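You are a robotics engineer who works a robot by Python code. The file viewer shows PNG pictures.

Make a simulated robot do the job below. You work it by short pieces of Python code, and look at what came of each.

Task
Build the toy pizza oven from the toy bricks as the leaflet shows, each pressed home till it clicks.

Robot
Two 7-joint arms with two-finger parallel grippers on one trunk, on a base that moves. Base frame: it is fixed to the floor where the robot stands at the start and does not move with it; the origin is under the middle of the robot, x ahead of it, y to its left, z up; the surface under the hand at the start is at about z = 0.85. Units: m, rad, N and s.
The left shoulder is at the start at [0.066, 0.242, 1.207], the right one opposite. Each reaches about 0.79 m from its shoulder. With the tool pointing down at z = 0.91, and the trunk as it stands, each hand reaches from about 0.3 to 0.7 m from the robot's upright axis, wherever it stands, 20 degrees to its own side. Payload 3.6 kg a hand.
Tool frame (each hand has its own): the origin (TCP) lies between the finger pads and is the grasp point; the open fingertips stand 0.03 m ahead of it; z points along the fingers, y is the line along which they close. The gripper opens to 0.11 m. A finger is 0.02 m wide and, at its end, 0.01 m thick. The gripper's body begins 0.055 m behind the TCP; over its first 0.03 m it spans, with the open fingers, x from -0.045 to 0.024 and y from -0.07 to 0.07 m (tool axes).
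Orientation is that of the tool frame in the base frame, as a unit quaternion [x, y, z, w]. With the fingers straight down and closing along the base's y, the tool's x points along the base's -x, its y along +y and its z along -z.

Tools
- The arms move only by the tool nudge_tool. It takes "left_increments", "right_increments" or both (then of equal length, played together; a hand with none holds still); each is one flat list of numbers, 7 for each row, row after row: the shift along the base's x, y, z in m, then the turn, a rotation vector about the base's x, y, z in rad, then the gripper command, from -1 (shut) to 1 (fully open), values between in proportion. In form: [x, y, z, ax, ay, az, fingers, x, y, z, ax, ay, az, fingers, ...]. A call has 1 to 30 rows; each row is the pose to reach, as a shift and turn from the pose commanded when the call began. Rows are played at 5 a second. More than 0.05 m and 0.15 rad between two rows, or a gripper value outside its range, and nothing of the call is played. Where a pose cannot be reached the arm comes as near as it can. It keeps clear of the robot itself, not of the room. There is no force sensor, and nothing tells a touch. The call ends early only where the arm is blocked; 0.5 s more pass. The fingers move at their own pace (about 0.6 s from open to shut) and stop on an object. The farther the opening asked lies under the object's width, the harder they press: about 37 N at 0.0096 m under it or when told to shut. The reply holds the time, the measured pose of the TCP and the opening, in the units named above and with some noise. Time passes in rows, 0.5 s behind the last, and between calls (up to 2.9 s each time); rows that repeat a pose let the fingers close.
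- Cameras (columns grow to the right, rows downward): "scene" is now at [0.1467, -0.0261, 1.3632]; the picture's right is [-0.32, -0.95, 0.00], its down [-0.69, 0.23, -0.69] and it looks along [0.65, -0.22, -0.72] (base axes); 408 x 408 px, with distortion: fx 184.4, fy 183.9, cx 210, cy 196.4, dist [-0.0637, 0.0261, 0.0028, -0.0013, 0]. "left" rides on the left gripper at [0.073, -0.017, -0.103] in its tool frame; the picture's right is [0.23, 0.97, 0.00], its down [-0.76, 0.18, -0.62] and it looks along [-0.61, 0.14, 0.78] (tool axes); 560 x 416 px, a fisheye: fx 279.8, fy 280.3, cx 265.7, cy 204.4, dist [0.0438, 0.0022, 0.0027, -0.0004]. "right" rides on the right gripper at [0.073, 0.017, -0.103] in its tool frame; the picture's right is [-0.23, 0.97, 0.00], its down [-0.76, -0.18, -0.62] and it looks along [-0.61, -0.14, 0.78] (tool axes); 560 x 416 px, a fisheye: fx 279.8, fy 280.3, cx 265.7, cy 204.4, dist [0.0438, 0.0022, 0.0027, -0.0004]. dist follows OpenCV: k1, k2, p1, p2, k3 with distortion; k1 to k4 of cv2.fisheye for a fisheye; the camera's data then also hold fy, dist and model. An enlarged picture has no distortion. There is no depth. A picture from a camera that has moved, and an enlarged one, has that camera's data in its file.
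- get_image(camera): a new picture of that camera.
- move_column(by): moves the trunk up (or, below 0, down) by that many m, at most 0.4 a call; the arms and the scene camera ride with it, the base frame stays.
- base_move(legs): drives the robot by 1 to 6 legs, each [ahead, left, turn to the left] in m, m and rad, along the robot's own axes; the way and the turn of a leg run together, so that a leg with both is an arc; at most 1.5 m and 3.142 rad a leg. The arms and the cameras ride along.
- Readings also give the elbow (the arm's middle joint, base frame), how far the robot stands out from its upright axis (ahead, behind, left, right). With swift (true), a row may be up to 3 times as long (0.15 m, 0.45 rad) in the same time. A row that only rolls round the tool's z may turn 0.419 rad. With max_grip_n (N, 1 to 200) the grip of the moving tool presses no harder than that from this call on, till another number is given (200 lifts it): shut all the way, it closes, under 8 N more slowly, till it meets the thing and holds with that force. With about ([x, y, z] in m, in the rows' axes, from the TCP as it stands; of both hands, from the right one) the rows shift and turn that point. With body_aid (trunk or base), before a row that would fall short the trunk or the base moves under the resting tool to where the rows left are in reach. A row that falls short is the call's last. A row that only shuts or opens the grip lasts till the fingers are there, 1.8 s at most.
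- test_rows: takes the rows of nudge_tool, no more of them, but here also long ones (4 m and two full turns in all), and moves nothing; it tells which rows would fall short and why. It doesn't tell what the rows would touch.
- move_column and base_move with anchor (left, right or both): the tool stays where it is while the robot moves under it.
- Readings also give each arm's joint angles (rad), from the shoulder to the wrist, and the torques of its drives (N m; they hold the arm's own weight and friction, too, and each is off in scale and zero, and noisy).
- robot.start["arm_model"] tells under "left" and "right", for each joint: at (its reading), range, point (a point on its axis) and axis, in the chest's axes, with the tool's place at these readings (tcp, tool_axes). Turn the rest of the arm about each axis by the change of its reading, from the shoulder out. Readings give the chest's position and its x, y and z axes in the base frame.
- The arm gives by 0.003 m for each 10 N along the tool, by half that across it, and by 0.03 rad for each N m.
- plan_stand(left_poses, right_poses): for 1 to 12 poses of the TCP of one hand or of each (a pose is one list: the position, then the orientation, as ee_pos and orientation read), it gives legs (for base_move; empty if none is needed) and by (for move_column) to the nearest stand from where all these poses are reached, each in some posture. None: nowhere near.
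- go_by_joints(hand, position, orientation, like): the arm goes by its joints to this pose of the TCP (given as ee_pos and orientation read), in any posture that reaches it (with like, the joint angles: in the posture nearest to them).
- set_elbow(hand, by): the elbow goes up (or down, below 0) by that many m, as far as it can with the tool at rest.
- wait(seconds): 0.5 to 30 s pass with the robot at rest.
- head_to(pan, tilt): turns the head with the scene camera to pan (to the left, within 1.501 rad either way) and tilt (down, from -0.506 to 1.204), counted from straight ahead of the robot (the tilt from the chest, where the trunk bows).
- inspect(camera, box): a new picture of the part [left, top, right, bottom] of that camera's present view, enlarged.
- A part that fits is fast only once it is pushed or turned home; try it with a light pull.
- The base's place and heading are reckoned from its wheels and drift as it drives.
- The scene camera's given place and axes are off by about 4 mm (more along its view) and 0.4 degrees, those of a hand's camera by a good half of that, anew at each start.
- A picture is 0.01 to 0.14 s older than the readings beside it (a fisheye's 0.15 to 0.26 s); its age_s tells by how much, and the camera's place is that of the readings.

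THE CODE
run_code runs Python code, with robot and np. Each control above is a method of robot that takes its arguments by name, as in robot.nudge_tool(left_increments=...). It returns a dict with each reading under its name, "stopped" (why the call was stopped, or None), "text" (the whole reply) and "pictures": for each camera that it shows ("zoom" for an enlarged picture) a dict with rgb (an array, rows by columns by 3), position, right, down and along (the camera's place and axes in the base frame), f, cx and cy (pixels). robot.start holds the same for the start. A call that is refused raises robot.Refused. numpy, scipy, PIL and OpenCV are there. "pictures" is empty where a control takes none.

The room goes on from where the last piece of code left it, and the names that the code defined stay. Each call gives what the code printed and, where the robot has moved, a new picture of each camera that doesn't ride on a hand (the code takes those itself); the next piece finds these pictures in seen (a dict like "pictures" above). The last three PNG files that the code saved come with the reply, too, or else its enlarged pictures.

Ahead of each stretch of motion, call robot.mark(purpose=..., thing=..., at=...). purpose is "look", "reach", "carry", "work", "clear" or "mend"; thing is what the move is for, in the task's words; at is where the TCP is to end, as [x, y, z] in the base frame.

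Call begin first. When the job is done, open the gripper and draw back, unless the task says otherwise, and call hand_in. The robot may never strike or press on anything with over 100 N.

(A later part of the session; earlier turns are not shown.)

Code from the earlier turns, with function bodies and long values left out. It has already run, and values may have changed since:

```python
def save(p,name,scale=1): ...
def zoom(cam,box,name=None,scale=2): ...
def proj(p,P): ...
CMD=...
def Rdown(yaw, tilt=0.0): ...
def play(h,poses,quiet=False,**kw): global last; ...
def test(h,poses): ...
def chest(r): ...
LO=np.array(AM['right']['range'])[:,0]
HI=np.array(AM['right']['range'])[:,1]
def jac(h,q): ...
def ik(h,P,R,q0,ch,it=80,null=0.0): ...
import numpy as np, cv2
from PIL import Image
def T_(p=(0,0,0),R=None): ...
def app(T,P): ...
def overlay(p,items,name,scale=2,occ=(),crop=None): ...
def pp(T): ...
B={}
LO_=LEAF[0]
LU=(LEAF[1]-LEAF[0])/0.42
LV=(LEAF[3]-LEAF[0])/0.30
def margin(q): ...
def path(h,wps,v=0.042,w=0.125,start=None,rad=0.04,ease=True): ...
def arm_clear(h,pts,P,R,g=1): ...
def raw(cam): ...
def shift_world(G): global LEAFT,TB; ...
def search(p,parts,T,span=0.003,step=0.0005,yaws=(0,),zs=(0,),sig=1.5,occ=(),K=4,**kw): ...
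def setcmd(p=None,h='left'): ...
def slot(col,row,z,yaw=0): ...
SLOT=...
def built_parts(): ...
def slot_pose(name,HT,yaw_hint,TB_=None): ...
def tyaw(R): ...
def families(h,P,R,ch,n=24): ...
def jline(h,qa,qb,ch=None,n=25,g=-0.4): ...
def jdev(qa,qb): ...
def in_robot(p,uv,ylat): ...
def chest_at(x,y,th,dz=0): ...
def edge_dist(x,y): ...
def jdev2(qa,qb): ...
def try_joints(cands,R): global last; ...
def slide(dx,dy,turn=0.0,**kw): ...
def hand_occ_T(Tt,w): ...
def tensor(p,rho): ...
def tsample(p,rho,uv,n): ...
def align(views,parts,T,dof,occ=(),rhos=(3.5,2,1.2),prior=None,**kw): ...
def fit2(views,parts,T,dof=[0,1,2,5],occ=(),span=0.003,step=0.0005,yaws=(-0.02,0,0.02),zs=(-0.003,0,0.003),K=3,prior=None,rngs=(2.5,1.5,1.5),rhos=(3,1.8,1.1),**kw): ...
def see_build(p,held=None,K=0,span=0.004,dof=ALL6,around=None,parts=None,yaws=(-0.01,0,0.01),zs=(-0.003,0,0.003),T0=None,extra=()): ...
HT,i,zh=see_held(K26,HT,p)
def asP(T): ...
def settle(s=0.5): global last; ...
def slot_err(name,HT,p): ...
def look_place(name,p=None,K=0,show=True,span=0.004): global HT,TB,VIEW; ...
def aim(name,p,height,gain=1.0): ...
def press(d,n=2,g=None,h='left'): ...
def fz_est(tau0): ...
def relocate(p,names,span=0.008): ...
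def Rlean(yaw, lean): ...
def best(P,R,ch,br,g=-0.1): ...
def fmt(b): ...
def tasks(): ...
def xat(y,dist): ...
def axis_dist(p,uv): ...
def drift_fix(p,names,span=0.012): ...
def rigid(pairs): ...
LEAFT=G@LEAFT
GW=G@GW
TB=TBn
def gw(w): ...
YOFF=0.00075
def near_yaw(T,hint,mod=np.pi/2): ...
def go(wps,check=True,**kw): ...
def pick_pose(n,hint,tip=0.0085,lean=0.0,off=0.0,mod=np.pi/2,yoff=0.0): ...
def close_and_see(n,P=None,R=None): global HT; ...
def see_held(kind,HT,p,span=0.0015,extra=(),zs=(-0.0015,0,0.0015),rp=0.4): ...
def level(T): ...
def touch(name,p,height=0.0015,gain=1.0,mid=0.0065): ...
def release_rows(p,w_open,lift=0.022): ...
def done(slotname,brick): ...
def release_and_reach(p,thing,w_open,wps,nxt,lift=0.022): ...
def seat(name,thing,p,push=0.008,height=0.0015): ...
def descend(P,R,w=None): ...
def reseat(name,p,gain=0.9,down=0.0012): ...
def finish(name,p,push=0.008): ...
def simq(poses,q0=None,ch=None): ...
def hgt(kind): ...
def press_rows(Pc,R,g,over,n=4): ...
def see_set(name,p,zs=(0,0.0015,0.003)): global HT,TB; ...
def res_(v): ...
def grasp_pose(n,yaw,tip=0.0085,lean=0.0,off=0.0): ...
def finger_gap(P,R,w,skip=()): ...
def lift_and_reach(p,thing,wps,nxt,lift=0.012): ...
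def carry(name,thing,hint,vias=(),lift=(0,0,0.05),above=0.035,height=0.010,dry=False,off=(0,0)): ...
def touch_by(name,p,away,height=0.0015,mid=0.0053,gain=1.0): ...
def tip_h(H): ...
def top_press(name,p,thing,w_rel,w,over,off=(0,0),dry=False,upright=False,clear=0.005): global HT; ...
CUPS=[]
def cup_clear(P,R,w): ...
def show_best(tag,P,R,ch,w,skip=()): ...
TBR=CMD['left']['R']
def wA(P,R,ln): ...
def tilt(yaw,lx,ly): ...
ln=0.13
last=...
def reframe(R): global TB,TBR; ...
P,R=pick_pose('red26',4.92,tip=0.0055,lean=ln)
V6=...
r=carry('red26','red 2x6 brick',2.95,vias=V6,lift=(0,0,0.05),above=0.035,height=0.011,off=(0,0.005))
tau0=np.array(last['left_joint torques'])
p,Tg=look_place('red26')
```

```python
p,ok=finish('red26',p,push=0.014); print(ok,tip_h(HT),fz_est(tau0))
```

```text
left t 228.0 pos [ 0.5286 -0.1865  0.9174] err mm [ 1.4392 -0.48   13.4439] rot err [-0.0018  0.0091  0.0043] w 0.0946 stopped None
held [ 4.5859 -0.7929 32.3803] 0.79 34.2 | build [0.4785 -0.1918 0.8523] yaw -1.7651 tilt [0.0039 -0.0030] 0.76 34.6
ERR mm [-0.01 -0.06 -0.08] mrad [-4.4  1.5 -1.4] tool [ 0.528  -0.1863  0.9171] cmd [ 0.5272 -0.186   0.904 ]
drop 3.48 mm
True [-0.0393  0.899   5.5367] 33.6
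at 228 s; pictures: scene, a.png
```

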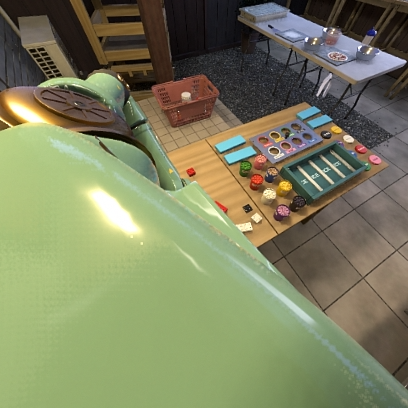

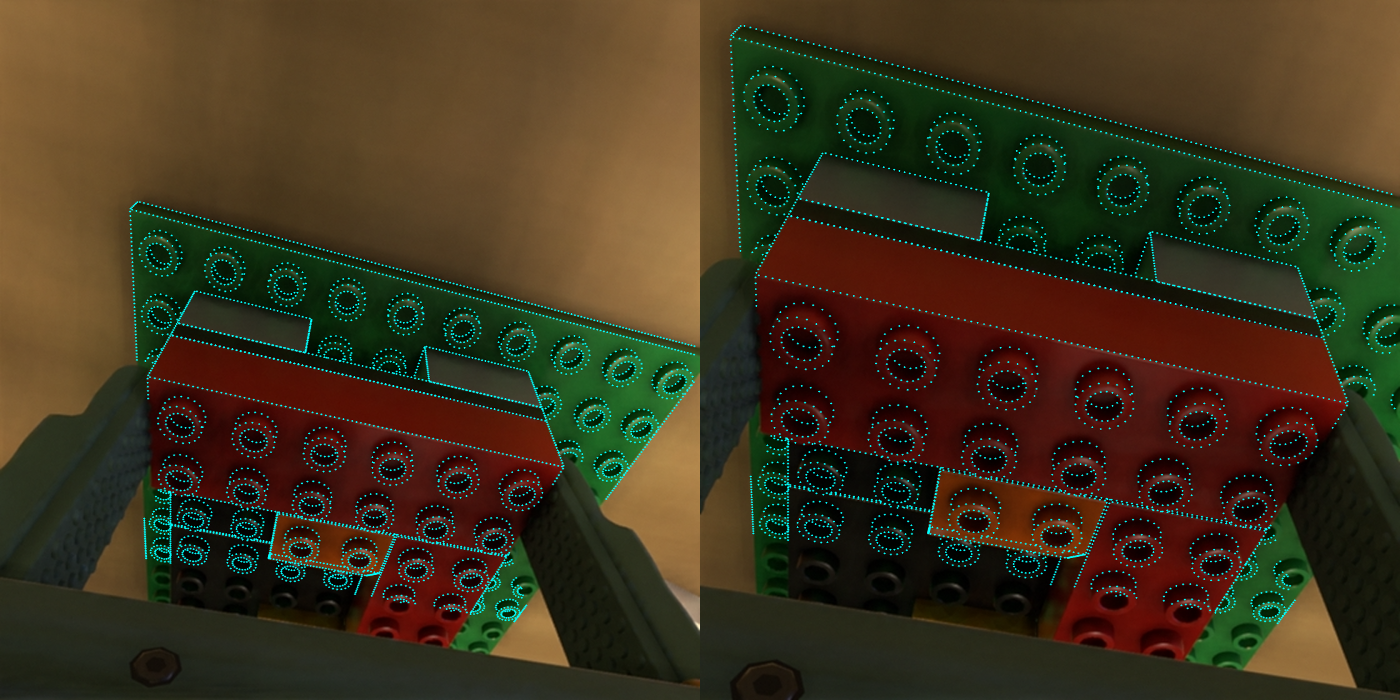

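```python
done('red26','red26')
import time as _t
def slotP(s,yw,tip,h=0.0,lean=0.0):
    B['tmp']=(SLOT[s][0],TB@T_((0,0,h))@SLOT[s][1]); o=pick_pose('tmp',yw,tip=tip,lean=lean); del B['tmp']; return o
def opts(n,yws,tip,leans): return [pick_pose(n,y,tip=tip,lean=l)+((y,l),) for y in yws for l in leans]
TK={'redA':opts('redA',(4.79,1.65),0.02,(0,)),'redB':opts('redB',(4.77,1.62),0.02,(0,)),'g5':opts('g5',(2.9,4.47),0.008,(0,)),
    'white26':opts('white26',(4.22,2.65),0.007,(0,)),'slopeR':opts('slopeR',(3.36,),0.004,(0,)),'slopeL':opts('slopeL',(1.876,5.02),0.004,(0,)),
    'white22':opts('white22',(3.16,1.59),0.008,(0,0.2,-0.2)),'blk22':opts('blk22',(2.95,1.38),0.003,(0,0.15,-0.15)),'brown24':opts('brown24',(2.5,4.07),0.008,(0,)),
    'rL':[slotP('rL',2.95,0.02,0.03)+(0,)],'top':[slotP('blk22',2.95,0.005,0.03)+(0,)]}
def ev(ch,keys=None):
    out={}
    for k_,L in TK.items():
        if keys and k_ not in keys: continue
        bb=[(b[0],o[2]) for o in L for b in [best(o[0],o[1],ch,-1,gw(0.05))] if b]
        out[k_]=(round(float(max(bb)[0]),2),max(bb)[1]) if bb else None
    return out
t0=_t.time()
for y in (0.04,0.10):
  for th in (-1.587,-1.35):
    for dz in (0.12,0.18):
        x=xat(y,0.126); print(y,th,dz,round(x,3),ev(chest_at(x,y,th,dz)),round(_t.time()-t0))
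```

```text
0.04 -1.587 0.12 0.254 {'redA': (0.58, (4.79, 0)), 'redB': (0.63, (4.77, 0)), 'g5': (0.96, (4.47, 0)), 'white26': (1.0, (4.22, 0)), 'slopeR': (1.0, (3.36, 0)), 'slopeL': (0.31, (5.02, 0)), 'white22': (1.0, (3.16, 0.2)), 'blk22': (1.0, (2.95, 0.15)), 'brown24': (0.29, (4.07, 0)), 'rL': None, 'top': None} 4
0.04 -1.587 0.18 0.254 {'redA': None, 'redB': (1.0, (1.62, 0)), 'g5': (1.0, (4.47, 0)), 'white26': (1.0, (4.22, 0)), 'slopeR': (1.0, (3.36, 0)), 'slopeL': (1.0, (5.02, 0)), 'white22': (1.0, (3.16, 0.2)), 'blk22': (1.0, (2.95, 0.15)), 'brown24': (1.0, (4.07, 0)), 'rL': (0.65, 0), 'top': (0.36, 0)} 6
0.04 -1.35 0.12 0.254 {'redA': (1.0, (4.79, 0)), 'redB': (0.07, (4.77, 0)), 'g5': (1.0, (4.47, 0)), 'white26': (1.0, (4.22, 0)), 'slopeR': (1.0, (3.36, 0)), 'slopeL': (0.51, (5.02, 0)), 'white22': (1.0, (3.16, 0.2)), 'blk22': (1.0, (2.95, 0.15)), 'brown24': (0.54, (4.07, 0)), 'rL': (0.4, 0), 'top': (0.4, 0)} 9
0.04 -1.35 0.18 0.254 {'redA': (1.0, (4.79, 0)), 'redB': (1.0, (4.77, 0)), 'g5': (1.0, (4.47, 0)), 'white26': (1.0, (4.22, 0)), 'slopeR': (1.0, (3.36, 0)), 'slopeL': (1.0, (5.02, 0)), 'white22': (1.0, (3.16, 0.2)), 'blk22': (1.0, (2.95, 0.15)), 'brown24': (1.0, (4.07, 0)), 'rL': (1.0, 0), 'top': (1.0, 0)} 12
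0.1 -1.587 0.12 0.265 {'redA': (1.0, (4.79, 0)), 'redB': (0.84, (4.77, 0)), 'g5': (1.0, (4.47, 0)), 'white26': (1.0, (4.22, 0)), 'slopeR': (1.0, (3.36, 0)), 'slopeL': (0.55, (5.02, 0)), 'white22': (1.0, (3.16, 0.2)), 'blk22': (1.0, (2.95, 0.15)), 'brown24': (0.53, (4.07, 0)), 'rL': (0.43, 0), 'top': (0.42, 0)} 15
0.1 -1.587 0.18 0.265 {'redA': (0.21, (4.79, 0)), 'redB': None, 'g5': (1.0, (4.47, 0)), 'white26': (1.0, (4.22, 0)), 'slopeR': (1.0, (3.36, 0)), 'slopeL': (1.0, (5.02, 0)), 'white22': (1.0, (3.16, 0.2)), 'blk22': (1.0, (2.95, 0)), 'brown24': (1.0, (4.07, 0)), 'rL': (1.0, 0), 'top': (1.0, 0)} 18
0.1 -1.35 0.12 0.265 {'redA': (1.0, (4.79, 0)), 'redB': (1.0, (4.77, 0)), 'g5': (1.0, (4.47, 0)), 'white26': (1.0, (4.22, 0)), 'slopeR': (1.0, (3.36, 0)), 'slopeL': (0.92, (5.02, 0)), 'white22': (1.0, (3.16, 0.2)), 'blk22': (1.0, (1.38, -0.15)), 'brown24': (0.95, (4.07, 0)), 'rL': (1.0, 0), 'top': (1.0, 0)} 24
0.1 -1.35 0.18 0.265 {'redA': (1.0, (4.79, 0)), 'redB': (1.0, (4.77, 0)), 'g5': (1.0, (4.47, 0)), 'white26': (1.0, (4.22, 0)), 'slopeR': (1.0, (3.36, 0)), 'slopeL': (1.0, (5.02, 0)), 'white22': None, 'blk22': None, 'brown24': (1.0, (4.07, 0)), 'rL': (1.0, 0), 'top': (1.0, 0)} 33
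at 228 s; pictures: none, as the robot has not moved
```

```python
print(last['right_ee_pos'],last['right_elbow'],last['robot x, y, heading'],[ (k,last[k]) for k in last if 'stands' in k or 'out' in k])
def ik2(P,R,q,ch):
    """min-norm step plus a pull away from the joint limits, roughly as the robot does"""
    q,e,pts=ik('left',P,R,q,ch)
    for _ in range(3):
        m=np.minimum(q-LO,HI-q); g=np.where(m<0.35,(0.35-m)*np.sign((LO+HI)/2-q),0)
        if not g.any(): break
        nv=np.linalg.svd(jac('left',q)[2])[2][-1]; q,e,pts=ik('left',P,R,np.clip(q+np.clip(nv@g,-0.1,0.1)*nv,LO,HI),ch)
    return q,e,pts
def sim2(poses,q,ch,show=False):
    q=np.array(q); worst=(9,'',None); wm=9; we=0; jump=0; ey=-9
    for p_,R,g in poses:
        q0=q; q,e,pts=ik2(p_,R,q,ch); c=arm_clear('left',pts,np.array(p_),R,g); jump=max(jump,np.abs(q-q0).max()); ey=max(ey,pts[3][1],pts[5][1])
        if c[0]<worst[0]: worst=(round(float(c[0]),3),c[1],np.round(p_,2))
        wm=min(wm,margin(q)); we=max(we,e)
        if show: print(np.round(p_,3),q.round(2),round(e,4),pts[3].round(2),round(float(c[0]),3),c[1])
    return worst,round(float(wm),2),round(float(we),4),round(float(jump),2),q.round(2),round(float(ey),2)
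S0=dict(p=np.array([0.50,-0.15,0.965]),R=Rdown(2.95),g=gw(0.04))
def routes(P,R):
    yw=tyaw(R)%(2*np.pi); Y=lambda s,l=0:Rdown(2.95+(yw-2.95)*s,l); end=[(P+[0,0,0.04],R,None,0.02),(P,None,None)]
    return {'right':[([0.56,-0.33,0.965],Y(0.1),None,0.06),([0.77,-0.40,0.965],Y(0.4),None,0.06),([0.915,-0.31,0.96],Y(0.6),None,0.06),([0.94,-0.10,0.955],Y(0.9),None,0.04)]+end,
            'left':[([0.54,0.05,0.965],Y(0.2),None,0.06),([0.62,0.27,0.96],Y(0.4),None,0.06),([0.82,0.32,0.96],Y(0.7),None,0.06),([0.97,0.24,0.955],Y(0.9),None,0.05)]+end,
            'over':[([0.55,-0.19,1.08],Y(0.15),None,0.08),([0.68,-0.19,1.205],Y(0.35),None,0.08),([0.91,-0.08,1.205],Y(0.7),None,0.08),([P[0]+0.01,P[1],1.05],Y(1),None,0.05)]+end}
for y,th,dz in ((0.04,-1.35,0.18),(0.07,-1.25,0.17)):
    ch_=chest_at(xat(y,0.126),y,th,dz); q0=ik('left',S0['p'],S0['R'],[0.7,1.1,-1.7,2.1,1.1,-1.2,-0.4],ch_)[0]; print('STAND',y,th,dz,q0.round(2))
    for n,yw in (('redA',4.79),('redA',1.65),('redB',4.77),('redB',1.62),('g5',2.9),('g5',4.47)):
        P,R=pick_pose(n,yw,tip=0.02)
        for rn,w in routes(P,R).items():
            ps=path('left',w,start=S0); print(n,yw,rn,len(ps),sim2(ps,q0,ch_))
```

```text
[-0.1139, -0.3312, 1.3009] [-0.2487, -0.098, 1.5966] [0.2408, -0.0309, -1.587] [('stands out', [0.373, 0.308, 0.593, 0.569])]
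STAND 0.04 -1.35 0.18 [ 0.83  0.9  -1.66  2.21  1.24 -1.6  -0.07]
redA 4.79 right 24 ((0.039, 'fore', array([ 0.8 , -0.38,  0.96])), 0.27, 0.0001, 0.28, array([ 0.31,  1.49, -1.48,  1.2 ,  2.31, -0.54, -0.66]), 0.12)
redA 4.79 left 26 ((0.018, 'wrist', array([0.95, 0.15, 0.95])), 0.0, 0.0539, 1.25, array([ 0.05,  1.48, -1.19,  1.21, -1.18,  0.57,  2.23]), 0.31)
redA 4.79 over 23 ((0.044, 'hand', array([0.93, 0.04, 0.9 ])), 0.16, 0.0001, 0.25, array([ 0.96,  1.47, -2.22,  1.2 ,  2.47, -0.48, -0.78]), 0.22)
redA 1.65 right 24 ((0.017, 'elb', array([ 0.94, -0.06,  0.95])), 0.0, 0.035, 2.88, array([-0.68,  1.37, -0.26,  1.22, -1.51,  0.72, -0.85]), 0.17)
redA 1.65 left 26 ((0.037, 'hand', array([0.93, 0.05, 0.9 ])), 0.0, 0.0337, 0.94, array([-1.15,  1.76, -0.35,  1.41, -2.86, -0.22,  1.45]), 0.31)
redA 1.65 over 23 ((0.008, 'fore', array([0.93, 0.05, 1.  ])), 0.0, 0.0396, 4.05, array([-0.67,  1.38, -0.28,  1.22, -1.5 ,  0.71, -0.85]), 0.23)
redB 4.77 right 27 ((0.039, 'fore', array([ 0.83, -0.36,  0.96])), 0.0, 0.0014, 2.01, array([-0.63,  1.32, -0.46,  0.83,  2.57, -0.77, -1.14]), 0.17)
redB 4.77 left 23 ((0.027, 'wrist', array([0.97, 0.18, 0.94])), 0.0, 0.0575, 1.6, array([-0.09,  1.41, -1.32,  0.83, -0.43,  0.68,  1.4 ]), 0.31)
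redB 4.77 over 25 ((-0.003, 'fore', array([0.97, 0.15, 0.9 ])), 0.1, 0.0001, 0.58, array([ 2.7 ,  2.35, -2.35,  0.83,  1.36, -1.47, -0.85]), 0.25)
redB 1.62 right 27 ((0.029, 'elb', array([ 0.94, -0.07,  0.95])), 0.0, 0.075, 2.12, array([-0.65,  1.32, -0.46,  0.84, -0.93,  0.76, -1.56]), 0.2)
redB 1.62 left 23 ((0.055, 'hand', array([0.71, 0.29, 0.96])), 0.0, 0.0021, 0.84, array([ 0.61,  1.38, -2.33,  0.84, -2.68, -0.68,  1.47]), 0.31)
redB 1.62 over 25 ((-0.011, 'fore', array([0.97, 0.16, 0.9 ])), 0.0, 0.1397, 0.68, array([ 2.97,  2.57, -1.94,  1.29,  1.6 , -2.86, -3.  ]), 0.24)
g5 2.9 right 22 ((0.039, 'fore', array([ 0.81, -0.38,  0.96])), 0.23, 0.0001, 0.27, array([ 0.39,  1.36, -1.3 ,  1.06,  2.11, -0.79, -2.31]), 0.1)
g5 2.9 left 28 ((0.063, 'wrist', array([ 0.94, -0.03,  0.9 ])), 0.0, 0.0631, 1.07, array([-1.15,  1.95, -0.34,  1.41, -2.86, -0.32,  3.  ]), 0.31)
g5 2.9 over 22 ((0.056, 'hand', array([ 0.8 , -0.13,  1.2 ])), 0.16, 0.0001, 0.19, array([ 1.03,  1.33, -2.19,  1.06,  2.43, -0.63, -2.49]), 0.18)
g5 4.47 right 22 ((0.039, 'fore', array([ 0.81, -0.38,  0.96])), 0.24, 0.0001, 0.28, array([ 0.43,  1.35, -1.34,  1.04,  2.13, -0.8 , -0.76]), 0.1)
g5 4.47 left 28 ((0.031, 'wrist', array([0.96, 0.15, 0.95])), 0.0, 0.0461, 1.17, array([-0.13,  1.21, -0.42,  1.04, -1.91,  1.06,  1.94]), 0.31)
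g5 4.47 over 22 ((0.056, 'hand', array([ 0.8 , -0.13,  1.2 ])), 0.16, 0.0001, 0.17, array([ 0.98,  1.33, -2.1 ,  1.04,  2.41, -0.66, -0.91]), 0.18)
STAND 0.07 -1.25 0.17 [ 0.93  0.75 -1.63  2.09  1.38 -1.66 -0.15]
redA 4.79 right 24 ((-0.038, 'fore', array([0.93, 0.04, 0.92])), 0.3, 0.0293, 0.9, array([-0.07,  0.58,  0.63,  1.22,  1.1 , -1.84, -0.37]), 0.18)
redA 4.79 left 26 ((0.041, 'fore', array([0.93, 0.04, 0.9 ])), 0.0, 0.0515, 1.4, array([ 0.03,  1.36, -0.78,  1.22, -1.76,  0.9 ,  2.39]), 0.31)
redA 4.79 over 23 ((0.044, 'hand', array([0.93, 0.04, 0.9 ])), 0.33, 0.0001, 0.16, array([ 1.03,  1.39, -2.05,  1.22,  2.12, -0.66, -0.42]), 0.24)
redA 1.65 right 24 ((-0.006, 'elb', array([ 0.94, -0.14,  0.96])), 0.0, 0.0352, 1.77, array([ 1.11,  1.44, -2.14,  1.43,  1.57, -0.6 , -3.  ]), 0.23)
redA 1.65 left 26 ((0.032, 'wrist', array([0.93, 0.05, 0.9 ])), 0.0, 0.0471, 0.55, array([-1.15,  1.95, -0.3 ,  1.5 , -2.86, -0.18,  1.51]), 0.31)
redA 1.65 over 23 ((-0.034, 'fore', array([0.93, 0.05, 0.9 ])), 0.0, 0.0647, 0.95, array([ 2.97,  2.53, -2.57,  1.45,  1.26, -2.08, -3.  ]), 0.26)
redB 4.77 right 27 ((0.006, 'elb', array([0.97, 0.15, 0.9 ])), 0.0, 0.0545, 0.88, array([ 0.4 ,  0.98,  0.33,  0.03,  1.17, -1.36, -1.18]), 0.15)
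redB 4.77 left 23 ((0.042, 'wrist', array([0.97, 0.22, 0.95])), 0.0, 0.0549, 1.33, array([-0.22,  1.38, -0.72,  0.95, -1.27,  0.81,  1.86]), 0.31)
redB 4.77 over 25 ((0.056, 'hand', array([ 0.83, -0.12,  1.2 ])), 0.13, 0.0001, 0.3, array([ 0.74,  1.42, -1.99,  0.95,  2.74, -0.67, -1.1 ]), 0.28)
redB 1.62 right 27 ((-0.004, 'elb', array([ 0.93, -0.15,  0.96])), 0.0, 0.0598, 2.47, array([-0.46,  1.31, -0.32,  0.96, -1.49,  0.9 , -1.27]), 0.24)
redB 1.62 left 23 ((0.055, 'hand', array([0.71, 0.29, 0.96])), 0.0, 0.0407, 0.64, array([-1.15,  1.75, -0.36,  1.26, -2.86, -0.36,  1.39]), 0.31)
redB 1.62 over 25 ((0.02, 'elb', array([0.98, 0.16, 1.  ])), 0.0, 0.0663, 4.09, array([-0.46,  1.31, -0.32,  0.96, -1.49,  0.9 , -1.27]), 0.28)
g5 2.9 right 22 ((-0.04, 'fore', array([ 0.94, -0.03,  0.92])), 0.35, 0.0262, 0.38, array([ 0.15,  0.67,  0.35,  1.03,  1.1 , -1.75, -2.18]), 0.13)
g5 2.9 left 28 ((0.053, 'wrist', array([ 0.94, -0.03,  0.9 ])), 0.0, 0.0751, 0.63, array([-1.15,  2.12, -0.26,  1.48, -2.86, -0.25,  3.  ]), 0.31)
g5 2.9 over 22 ((0.056, 'hand', array([ 0.8 , -0.13,  1.2 ])), 0.33, 0.0001, 0.17, array([ 0.88,  1.23, -1.71,  1.03,  2.08, -0.89, -2.2 ]), 0.2)
g5 4.47 right 22 ((-0.038, 'fore', array([ 0.94, -0.03,  0.92])), 0.35, 0.0259, 0.37, array([ 0.18,  0.67,  0.35,  1.  ,  1.09, -1.74, -0.62]), 0.13)
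g5 4.47 left 28 ((0.03, 'wrist', array([0.95, 0.07, 0.95])), 0.0, 0.0839, 0.98, array([-1.15,  2.01, -0.11,  1.41, -1.08,  0.28,  2.38]), 0.31)
g5 4.47 over 22 ((0.056, 'hand', array([ 0.8 , -0.13,  1.2 ])), 0.33, 0.0001, 0.16, array([ 0.92,  1.21, -1.77,  1.  ,  2.11, -0.88, -0.65]), 0.2)
at 228 s; pictures: none, as the robot has not moved
```

```python
pr=raw('right'); save(pr,'a.png',2); save(raw('left'),'b.png',2)
print(last['right_orientation'] if 'right_orientation' in last else [k for k in last])
```

```text
[0.973, 0.23, 0.002, -0.001]
at 228 s; pictures: a.png, b.png
```

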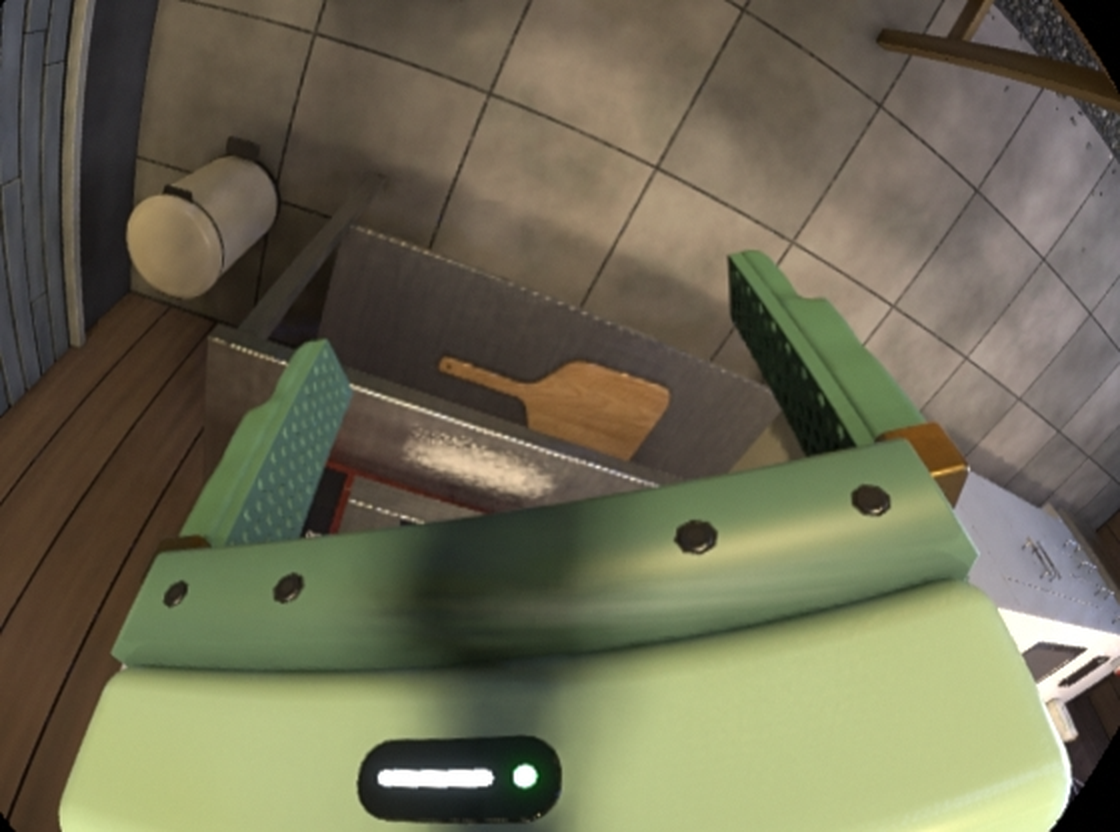

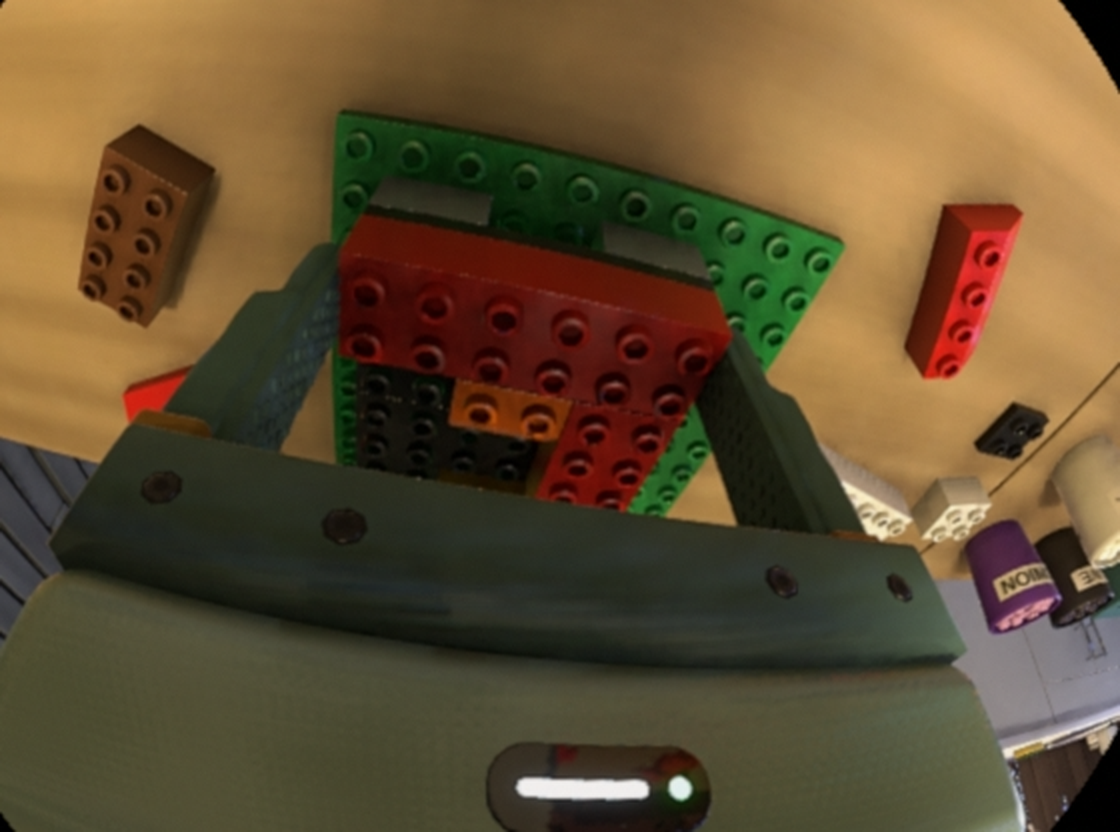

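```python
def over(P,R,y_dn=None,S=S0):
    y0=tyaw(S['R'])%(2*np.pi); yw=tyaw(R)%(2*np.pi); Y=lambda s,l=0:Rdown(y0+(yw-y0)*s,l); yd=min(P[1],0.06) if y_dn is None else y_dn
    return [([0.55,-0.17,1.08],Y(0.15),None,0.08),([0.68,-0.16,1.205],Y(0.35),None,0.08),([0.905,yd-0.08,1.205],Y(0.7),None,0.08),([P[0]+0.005,(P[1]+yd)/2,1.03],Y(1),None,0.05),(P+[0,0,0.04],R,None,0.02),(P,None,None)]
for y,th,dz in ((0.06,-1.3,0.17),(0.08,-1.3,0.17),(0.10,-1.3,0.17),(0.08,-1.3,0.14),(0.10,-1.3,0.14),(0.12,-1.35,0.14),(0.08,-1.3,0.2)):
    ch_=chest_at(xat(y,0.13),y,th,dz); q0=ik('left',S0['p'],S0['R'],[0.7,1.1,-1.7,2.1,1.1,-1.2,-0.4],ch_)[0]; print('STAND',y,th,dz,q0.round(2),ev(ch_,['white22','blk22','slopeL','brown24','top','white26']))
    for n,yw in (('redA',4.79),('redB',4.77),('g5',2.9)):
        P,R=pick_pose(n,yw,tip=0.02)
        ps=path('left',over(P,R),start=S0); print('   ',n,yw,len(ps),sim2(ps,q0,ch_))
```

```text
STAND 0.06 -1.3 0.17 [ 0.9   0.83 -1.64  2.16  1.34 -1.64 -0.12] {'white26': (1.0, (4.22, 0)), 'slopeL': (1.0, (5.02, 0)), 'white22': (1.0, (1.59, -0.2)), 'blk22': (1.0, (1.38, -0.15)), 'brown24': (1.0, (4.07, 0)), 'top': (1.0, 0)}
    redA 4.79 22 ((0.039, 'hand', array([0.93, 0.04, 1.04])), 0.18, 0.0001, 0.19, array([ 1.09,  1.44, -2.22,  1.22,  2.27, -0.58, -0.56]), 0.24)
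    redB 4.77 23 ((0.056, 'hand', array([ 0.84, -0.06,  1.2 ])), 0.02, 0.0001, 0.82, array([ 0.18,  1.44, -1.45,  0.91,  2.8 , -0.69, -1.18]), 0.26)
    g5 2.9 21 ((0.056, 'hand', array([ 0.78, -0.14,  1.2 ])), 0.18, 0.0001, 0.17, array([ 0.92,  1.3 , -1.86,  1.05,  2.19, -0.79, -2.3 ]), 0.18)
STAND 0.08 -1.3 0.17 [ 0.93  0.79 -1.63  2.1   1.38 -1.64 -0.15] {'white26': (1.0, (4.22, 0)), 'slopeL': (1.0, (5.02, 0)), 'white22': (1.0, (1.59, -0.2)), 'blk22': None, 'brown24': (1.0, (4.07, 0)), 'top': (1.0, 0)}
    redA 4.79 22 ((0.039, 'hand', array([0.93, 0.04, 1.04])), 0.25, 0.0001, 0.18, array([ 1.12,  1.41, -2.21,  1.22,  2.21, -0.6 , -0.48]), 0.25)
    redB 4.77 23 ((0.056, 'hand', array([ 0.84, -0.06,  1.2 ])), 0.07, 0.0001, 0.38, array([ 0.53,  1.44, -1.81,  0.95,  2.79, -0.66, -1.14]), 0.26)
    g5 2.9 21 ((0.056, 'hand', array([ 0.78, -0.14,  1.2 ])), 0.25, 0.0001, 0.17, array([ 0.89,  1.27, -1.76,  1.03,  2.13, -0.84, -2.23]), 0.18)
STAND 0.1 -1.3 0.17 [ 0.95  0.74 -1.62  2.03  1.41 -1.64 -0.17] {'white26': (1.0, (4.22, 0)), 'slopeL': (1.0, (5.02, 0)), 'white22': None, 'blk22': None, 'brown24': (1.0, (4.07, 0)), 'top': (1.0, 0)}
    redA 4.79 22 ((0.039, 'hand', array([0.93, 0.04, 1.04])), 0.31, 0.0001, 0.17, array([ 1.07,  1.39, -2.12,  1.22,  2.15, -0.64, -0.39]), 0.25)
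    redB 4.77 23 ((0.056, 'hand', array([ 0.84, -0.06,  1.2 ])), 0.12, 0.0001, 0.33, array([ 0.75,  1.44, -2.02,  0.99,  2.74, -0.64, -1.07]), 0.27)
    g5 2.9 21 ((0.056, 'hand', array([ 0.78, -0.14,  1.2 ])), 0.32, 0.0001, 0.17, array([ 0.85,  1.23, -1.67,  1.01,  2.08, -0.9 , -2.17]), 0.19)
STAND 0.08 -1.3 0.14 [ 0.98  0.82 -1.61  2.19  1.46 -1.72 -0.07] {'white26': (1.0, (4.22, 0)), 'slopeL': (1.0, (5.02, 0)), 'white22': (1.0, (1.59, -0.2)), 'blk22': (1.0, (1.38, -0.15)), 'brown24': (1.0, (4.07, 0)), 'top': (1.0, 0)}
    redA 4.79 22 ((0.039, 'hand', array([0.93, 0.04, 1.04])), 0.2, 0.0001, 0.21, array([ 1.26,  1.53, -2.22,  1.34,  2.06, -0.7 , -0.35]), 0.26)
    redB 4.77 23 ((0.056, 'hand', array([ 0.84, -0.06,  1.2 ])), 0.17, 0.0001, 0.38, array([ 1.05,  1.56, -2.27,  1.09,  2.7 , -0.65, -1.07]), 0.27)
    g5 2.9 21 ((0.056, 'hand', array([ 0.78, -0.14,  1.2 ])), 0.2, 0.0001, 0.18, array([ 1.02,  1.37, -1.83,  1.17,  2.08, -0.88, -2.15]), 0.19)
STAND 0.1 -1.3 0.14 [ 1.01  0.77 -1.59  2.13  1.49 -1.72 -0.1 ] {'white26': (1.0, (4.22, 0)), 'slopeL': (1.0, (5.02, 0)), 'white22': (1.0, (1.59, -0.2)), 'blk22': (0.99, (1.38, -0.15)), 'brown24': (1.0, (4.07, 0)), 'top': (1.0, 0)}
    redA 4.79 22 ((0.039, 'hand', array([0.93, 0.04, 1.04])), 0.27, 0.0001, 0.19, array([ 1.28,  1.49, -2.22,  1.34,  2.04, -0.72, -0.29]), 0.26)
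    redB 4.77 23 ((0.056, 'hand', array([ 0.84, -0.06,  1.2 ])), 0.19, 0.0001, 0.28, array([ 1.1 ,  1.55, -2.26,  1.12,  2.58, -0.66, -0.95]), 0.28)
    g5 2.9 21 ((0.056, 'hand', array([ 0.78, -0.14,  1.2 ])), 0.27, 0.0001, 0.18, array([ 0.97,  1.33, -1.73,  1.15,  2.04, -0.93, -2.09]), 0.2)
STAND 0.12 -1.35 0.14 [ 1.01  0.79 -1.58  2.1   1.5  -1.7  -0.1 ] {'white26': (1.0, (4.22, 0)), 'slopeL': (1.0, (5.02, 0)), 'white22': (1.0, (1.59, -0.2)), 'blk22': None, 'brown24': (1.0, (4.07, 0)), 'top': (1.0, 0)}
    redA 4.79 22 ((0.039, 'hand', array([0.93, 0.04, 1.04])), 0.29, 0.0001, 0.2, array([ 1.27,  1.52, -2.22,  1.36,  2.03, -0.7 , -0.26]), 0.27)
    redB 4.77 23 ((0.056, 'hand', array([ 0.84, -0.06,  1.2 ])), 0.16, 0.0001, 0.32, array([ 1.13,  1.58, -2.32,  1.15,  2.58, -0.63, -0.94]), 0.29)
    g5 2.9 21 ((0.056, 'hand', array([ 0.78, -0.14,  1.2 ])), 0.29, 0.0001, 0.18, array([ 1.  ,  1.36, -1.79,  1.16,  2.06, -0.89, -2.08]), 0.2)
STAND 0.08 -1.3 0.2 [ 0.87  0.75 -1.65  1.99  1.31 -1.56 -0.22] {'white26': (1.0, (4.22, 0)), 'slopeL': (1.0, (5.02, 0)), 'white22': None, 'blk22': None, 'brown24': (1.0, (4.07, 0)), 'top': (1.0, 0)}
    redA 4.79 22 ((0.039, 'hand', array([0.93, 0.04, 1.04])), 0.3, 0.0001, 0.17, array([ 0.89,  1.31, -2.06,  1.08,  2.33, -0.58, -0.58]), 0.24)
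    redB 4.77 23 ((0.056, 'hand', array([ 0.84, -0.06,  1.2 ])), 0.1, 0.0001, 0.6, array([ 0.22,  1.32, -1.42,  0.78,  2.69, -0.73, -1.1 ]), 0.25)
    g5 2.9 21 ((0.056, 'hand', array([ 0.78, -0.14,  1.2 ])), 0.3, 0.0001, 0.17, array([ 0.76,  1.15, -1.68,  0.85,  2.2 , -0.84, -2.32]), 0.18)
at 228 s; pictures: none, as the robot has not moved
```

```python
rel=release_rows(p,0.109,0.026); rel+=path('left',[(rel[-1][0]+[-0.006,0,0.025],Rdown(2.95,0.03),None)],start=dict(p=rel[-1][0],R=rel[-1][1],g=rel[-1][2]))
print(test('left',rel)); robot.mark(purpose='clear',thing='red 2x6 brick',at=list(map(float,rel[-1][0]))); play('left',rel)
p=settle(); TB0,i,zs_,oc=see_build(p,K=2); print(pp(TB0),i); TB=TB0
bx,by,bth=last['robot x, y, heading']; tx,ty,tth=xat(0.09,0.13),0.09,-1.3; print(tx,edge_dist(bx,by),last['left_joint angles'])
q=np.array(last['left_joint angles'])
for s in np.linspace(0,1,5):
    for ch_ in ([chest_at(bx+(tx-bx)*s,by+(ty-by)*s,bth,0.197)]): q,e,pts=ik2(CMD['left']['p'],CMD['left']['R'],q,ch_); print(q.round(2),round(e,4),pts[3].round(2))
for s in np.linspace(0,1,4):
    q,e,pts=ik2(CMD['left']['p'],CMD['left']['R'],q,chest_at(tx,ty,bth+(tth-bth)*s,0.197)); print(q.round(2),round(e,4),pts[3].round(2),arm_clear('left',pts,CMD['left']['p'],CMD['left']['R']))
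save(p,'a.png',2)
```

```text
every row is in reach
left t 230.9 pos [ 0.5232 -0.1861  0.9705] err mm [ 2.0392 -0.08    2.1255] rot err [-0.0048  0.0006  0.0013] w 0.1086 stopped None
[0.4799 -0.1887 0.8527] yaw -1.7451 tilt [0.0046 -0.0016] {'n': 2848, 'of': 2938, 'inl': 0.85, 'med': 0.29, 'score': 31.5, 'd_mm': 0.07}
0.25927132881183884 0.12646839904611146 [1.012, 1.236, -2.162, 2.379, 0.817, -1.208, 0.11]
[ 1.01  1.21 -2.16  2.35  0.84 -1.2   0.1 ] 0.0 [ 0.76 -0.17  1.32]
[ 1.07  1.16 -2.13  2.3   0.95 -1.19  0.05] 0.0 [ 0.76 -0.15  1.32]
[ 1.12  1.12 -2.11  2.23  1.06 -1.18 -0.  ] 0.0 [ 0.76 -0.14  1.32]
[ 1.17  1.07 -2.09  2.16  1.15 -1.17 -0.06] 0.0 [ 0.75 -0.12  1.33]
[ 1.2   1.01 -2.07  2.08  1.24 -1.15 -0.12] 0.0 [ 0.75 -0.11  1.33]
[ 1.2   1.01 -2.07  2.08  1.24 -1.15 -0.12] 0.0 [ 0.75 -0.11  1.33] (np.float64(0.10794339025756475), 'hand')
[ 1.23  0.9  -2.05  2.01  1.31 -1.17 -0.19] 0.0 [ 0.75 -0.09  1.32] (np.float64(0.10794339025756475), 'hand')
[ 1.24  0.79 -2.04  1.93  1.38 -1.19 -0.27] 0.0 [ 0.74 -0.07  1.32] (np.float64(0.10794339025756475), 'hand')
[ 1.26  0.68 -2.02  1.85  1.44 -1.2  -0.34] 0.0 [ 0.73 -0.05  1.31] (np.float64(0.10794339025756475), 'hand')
at 231 s; pictures: scene, a.png
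```

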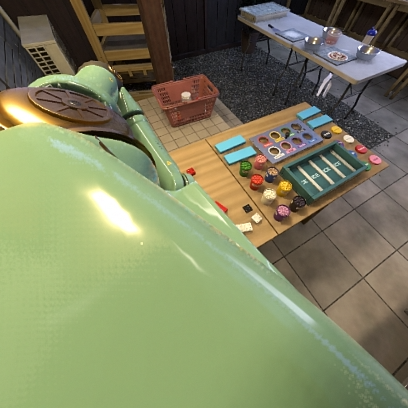

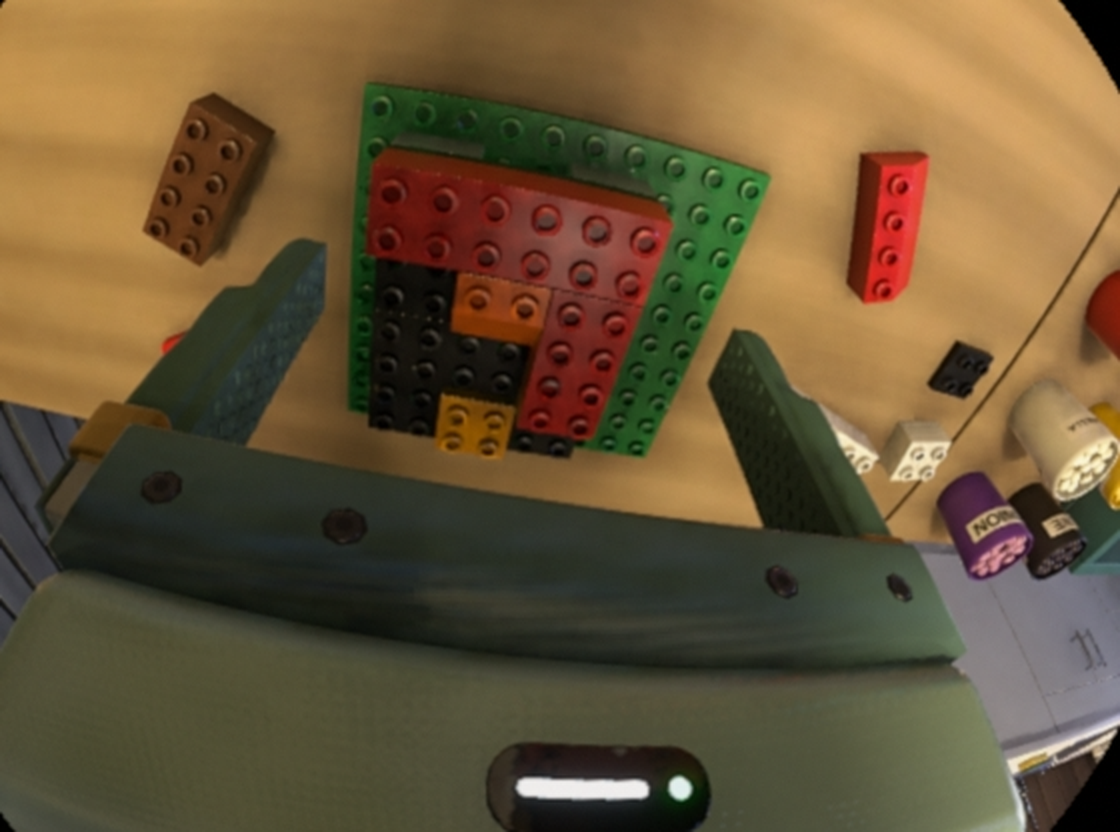

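```python
P,R=pick_pose('redA',4.79,tip=0.02)
robot.mark(purpose='reach',thing='red 2x4 brick',at=list(map(float,P)))
r=slide(tx-bx,ty-by,tth-bth,anchor='left'); print(r['text'][:600])
p=settle(); T1,i,zs_,oc=see_build(p,K=3,span=0.010,yaws=(-0.03,-0.015,0,0.015,0.03)); print(pp(T1),i)
G=level(T1)@np.linalg.inv(level(TB0)); G[2,3]=0; print(pp(G), last['left_joint angles'],last['left_elbow'],chest(last)[0])
overlay(zs_[0],[(k,T1@t) for k,t in built_parts()],'a.png',1.25,occ=oc); save(p,'b.png',2)
```

```text
base [0.2575, 0.0913, -1.294] t 237.0 None hand [0.526, -0.1834, 0.9708]
t: 237.0
left_ee_pos: [0.526, -0.1834, 0.9708]
left_orientation: [0.996, -0.089, -0.017, -0.002]
left_gripper_width: 0.1086
left_joint angles: [1.262, 0.698, -2.007, 1.885, 1.433, -1.223, -0.325]
left_joint torques: [10.1, 1.55, 5.43, 2.32, 0.22, -0.14, 0.01]
left_elbow: [0.7371, -0.0508, 1.31]
right_ee_pos: [0.0106, -0.2997, 1.2998]
right_orientation: [0.929, 0.37, 0.0, -0.002]
right_gripper_width: 0.1102
right_joint angles: [-0.079, 2.22, 0.089, 2.258, -1.445, 1.368, -1.798]
right_joint torques: [6.73, 4.96, 4.54, -1.85, -0.02, 0.02, 0.01]
right_elbow: [-0.1874, -0.1177, 1.594]
trunk travel 
[0.4816 -0.1870 0.8529] yaw -1.7419 tilt [0.0042 -0.0009] {'n': 2853, 'of': 2943, 'inl': 0.86, 'med': 0.28, 'score': 32.0, 'd_mm': 0.06}
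[0.0011 0.0001 0.0000] yaw 0.0032 tilt [0.0000 0.0000] [1.262, 0.698, -2.007, 1.885, 1.433, -1.223, -0.325] [0.7371, -0.0508, 1.31] [0.2623 0.0822 1.4064]
at 238 s; pictures: scene, a.png, b.png
```

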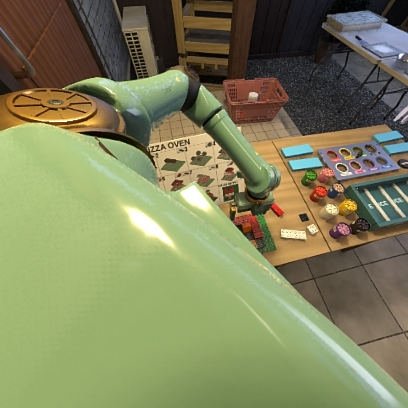

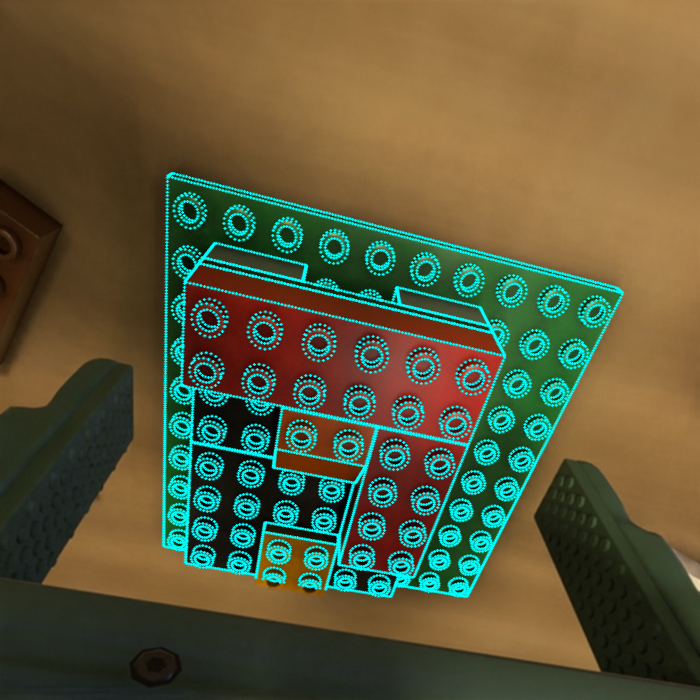

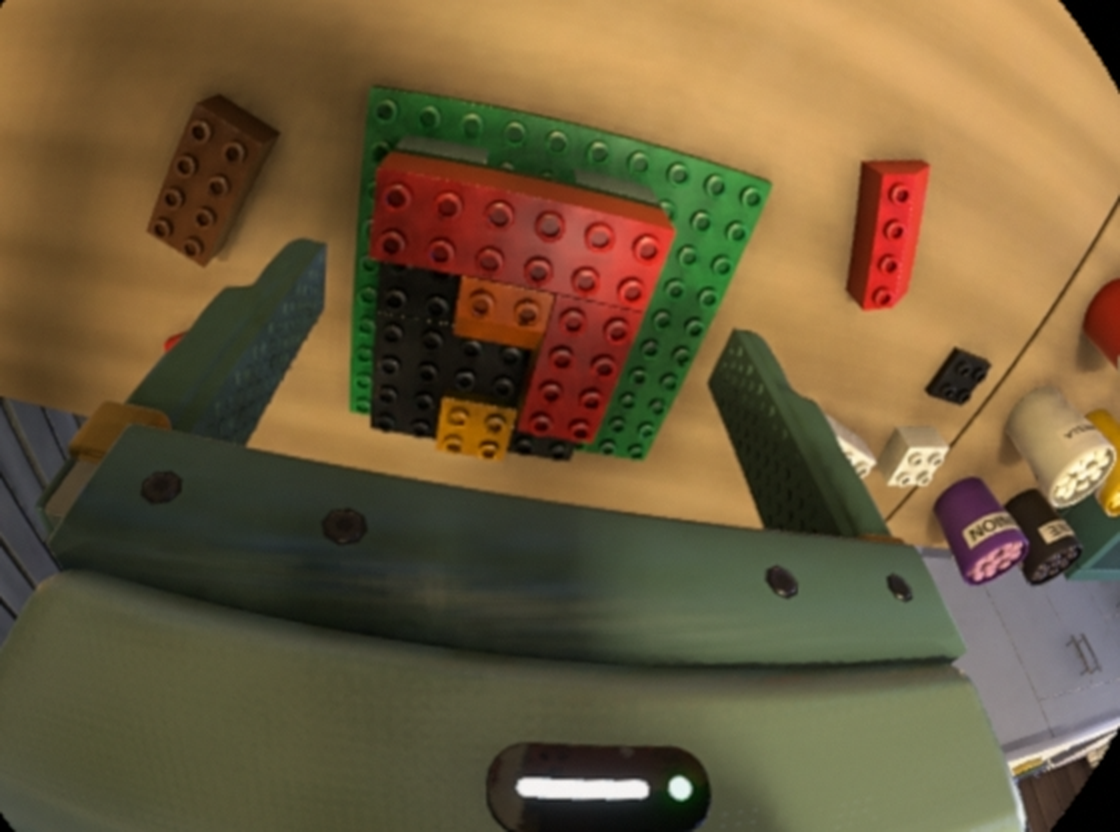

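```python
TB=TB0; shift_world(G); GW=G@GW; TB=T1; CUPS=[app(G,c_) for c_ in CUPS]; setcmd(p)
zs1=zoom('scene',[130,110,290,270]); im=cv2.resize(zs1['rgb'],None,fx=2.5,fy=2.5,interpolation=cv2.INTER_CUBIC)
E=np.array([LO_+LV*v for v in np.linspace(0,0.297,30)]+[LO_+LV*0.297+LU*u for u in np.linspace(0,0.42,40)]+[LO_+LU*0.42+LV*v for v in np.linspace(0,0.297,30)]); E=app(LEAFT,E)
for u in (proj(zs1,E)+0.5)*2.5-0.5: cv2.circle(im,(int(u[0]),int(u[1])),2,(255,0,0),-1)
Image.fromarray(im).save('a.png')
ch=chest(last); P,R=pick_pose('redA',4.79,tip=0.020)
def over(P,R,w,hover=0.04,S=None):
    S=S or CMD['left']; y0=tyaw(S['R'])%(2*np.pi); yw=tyaw(R)%(2*np.pi); Y=lambda s,l=0:Rdown(y0+(yw-y0)*s,l); yd=min(P[1],0.06)
    return [([0.55,-0.17,1.08],Y(0.15),gw(w),0.08),([0.68,-0.15,1.205],Y(0.35),None,0.08),([0.925,yd-0.06,1.205],Y(0.7),None,0.08),([max(P[0]+0.005,0.945),(P[1]+yd)/2,1.03],Y(1),None,0.05),(P+[0,0,hover],R,None,0.02)]
ps=path('left',over(P,R,0.04)+[(P,None,None)]); print(sim2(ps,last['left_joint angles'],ch,show=True)); print(test('left',ps))
```

```text
[ 0.531 -0.181  0.994] [ 1.31  0.74 -2.    1.95  1.47 -1.27 -0.24] 0.0 [ 0.75 -0.04  1.33] 0.117 hand
[ 0.54  -0.176  1.034] [ 1.41  0.8  -2.    2.06  1.55 -1.35 -0.11] 0.0 [ 0.76 -0.03  1.35] 0.131 hand
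[ 0.556 -0.171  1.072] [ 1.5   0.88 -1.99  2.14  1.65 -1.41 -0.03] 0.0 [ 0.78 -0.02  1.37] 0.138 hand
[ 0.58  -0.166  1.105] [ 1.6   0.98 -1.99  2.2   1.75 -1.47  0.01] 0.0 [0.79 0.01 1.4 ] 0.139 hand
[ 0.607 -0.161  1.135] [ 1.69  1.08 -1.98  2.22  1.85 -1.53  0.01] 0.0 [0.8  0.04 1.41] 0.132 hand
[ 0.637 -0.156  1.163] [ 1.77  1.18 -1.97  2.21  1.96 -1.6   0.  ] 0.0 [0.81 0.07 1.42] 0.118 hand
[ 0.671 -0.147  1.185] [ 1.84  1.28 -1.97  2.19  2.05 -1.68 -0.  ] 0.0 [0.81 0.1  1.42] 0.1 hand
[ 0.707 -0.133  1.199] [ 1.9   1.39 -1.96  2.16  2.11 -1.76 -0.01] 0.0 [0.81 0.13 1.42] 0.077 hand
[ 0.743 -0.115  1.205] [ 1.93  1.5  -1.96  2.12  2.14 -1.83 -0.03] 0.0 [0.81 0.17 1.41] 0.06 hand
[ 0.779 -0.095  1.205] [ 1.94  1.59 -1.95  2.07  2.15 -1.87 -0.05] 0.0 [0.81 0.19 1.4 ] 0.056 hand
[ 0.815 -0.075  1.205] [ 1.95  1.67 -1.94  1.99  2.15 -1.91 -0.08] 0.0 [0.8  0.21 1.4 ] 0.056 hand
[ 0.851 -0.054  1.205] [ 1.96  1.72 -1.93  1.9   2.15 -1.94 -0.11] 0.0 [0.8  0.23 1.39] 0.057 hand
[ 0.886 -0.034  1.2  ] [ 1.96  1.76 -1.93  1.8   2.14 -1.95 -0.15] 0.0 [0.79 0.24 1.39] 0.067 hand
[ 0.913 -0.013  1.182] [ 1.96  1.79 -1.96  1.71  2.09 -1.88 -0.17] 0.0 [0.79 0.25 1.38] 0.074 hand
[0.929 0.003 1.153] [ 1.94  1.81 -2.03  1.65  2.02 -1.76 -0.18] 0.0 [0.79 0.25 1.38] 0.079 hand
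[0.935 0.017 1.116] [ 1.93  1.81 -2.13  1.6   1.96 -1.6  -0.17] 0.0 [0.79 0.26 1.37] 0.07 hand
[0.94  0.031 1.077] [ 1.88  1.79 -2.23  1.54  1.92 -1.41 -0.16] 0.0 [0.79 0.25 1.38] 0.053 hand
[0.942 0.041 1.038] [ 1.7   1.71 -2.27  1.47  1.93 -1.16 -0.18] 0.0001 [0.79 0.23 1.39] 0.05 hand
[0.939 0.047 0.997] [ 1.48  1.61 -2.26  1.4   2.   -0.92 -0.24] 0.0 [0.8  0.21 1.39] 0.057 hand
[0.932 0.047 0.956] [ 1.27  1.49 -2.23  1.32  2.08 -0.73 -0.33] 0.0001 [0.81 0.18 1.37] 0.063 hand
[0.929 0.047 0.915] [ 1.1   1.36 -2.22  1.19  2.24 -0.59 -0.49] 0.0001 [0.81 0.15 1.35] 0.05 hand
[0.929 0.047 0.899] [ 1.03  1.31 -2.2   1.12  2.34 -0.56 -0.57] 0.0 [0.81 0.13 1.34] 0.044 hand
((0.044, 'hand', array([0.93, 0.05, 0.9 ])), 0.3, 0.0001, 0.25, array([ 1.03,  1.31, -2.2 ,  1.12,  2.34, -0.56, -0.57]), 0.26)
every row is in reach
at 238 s; pictures: scene, a.png
```

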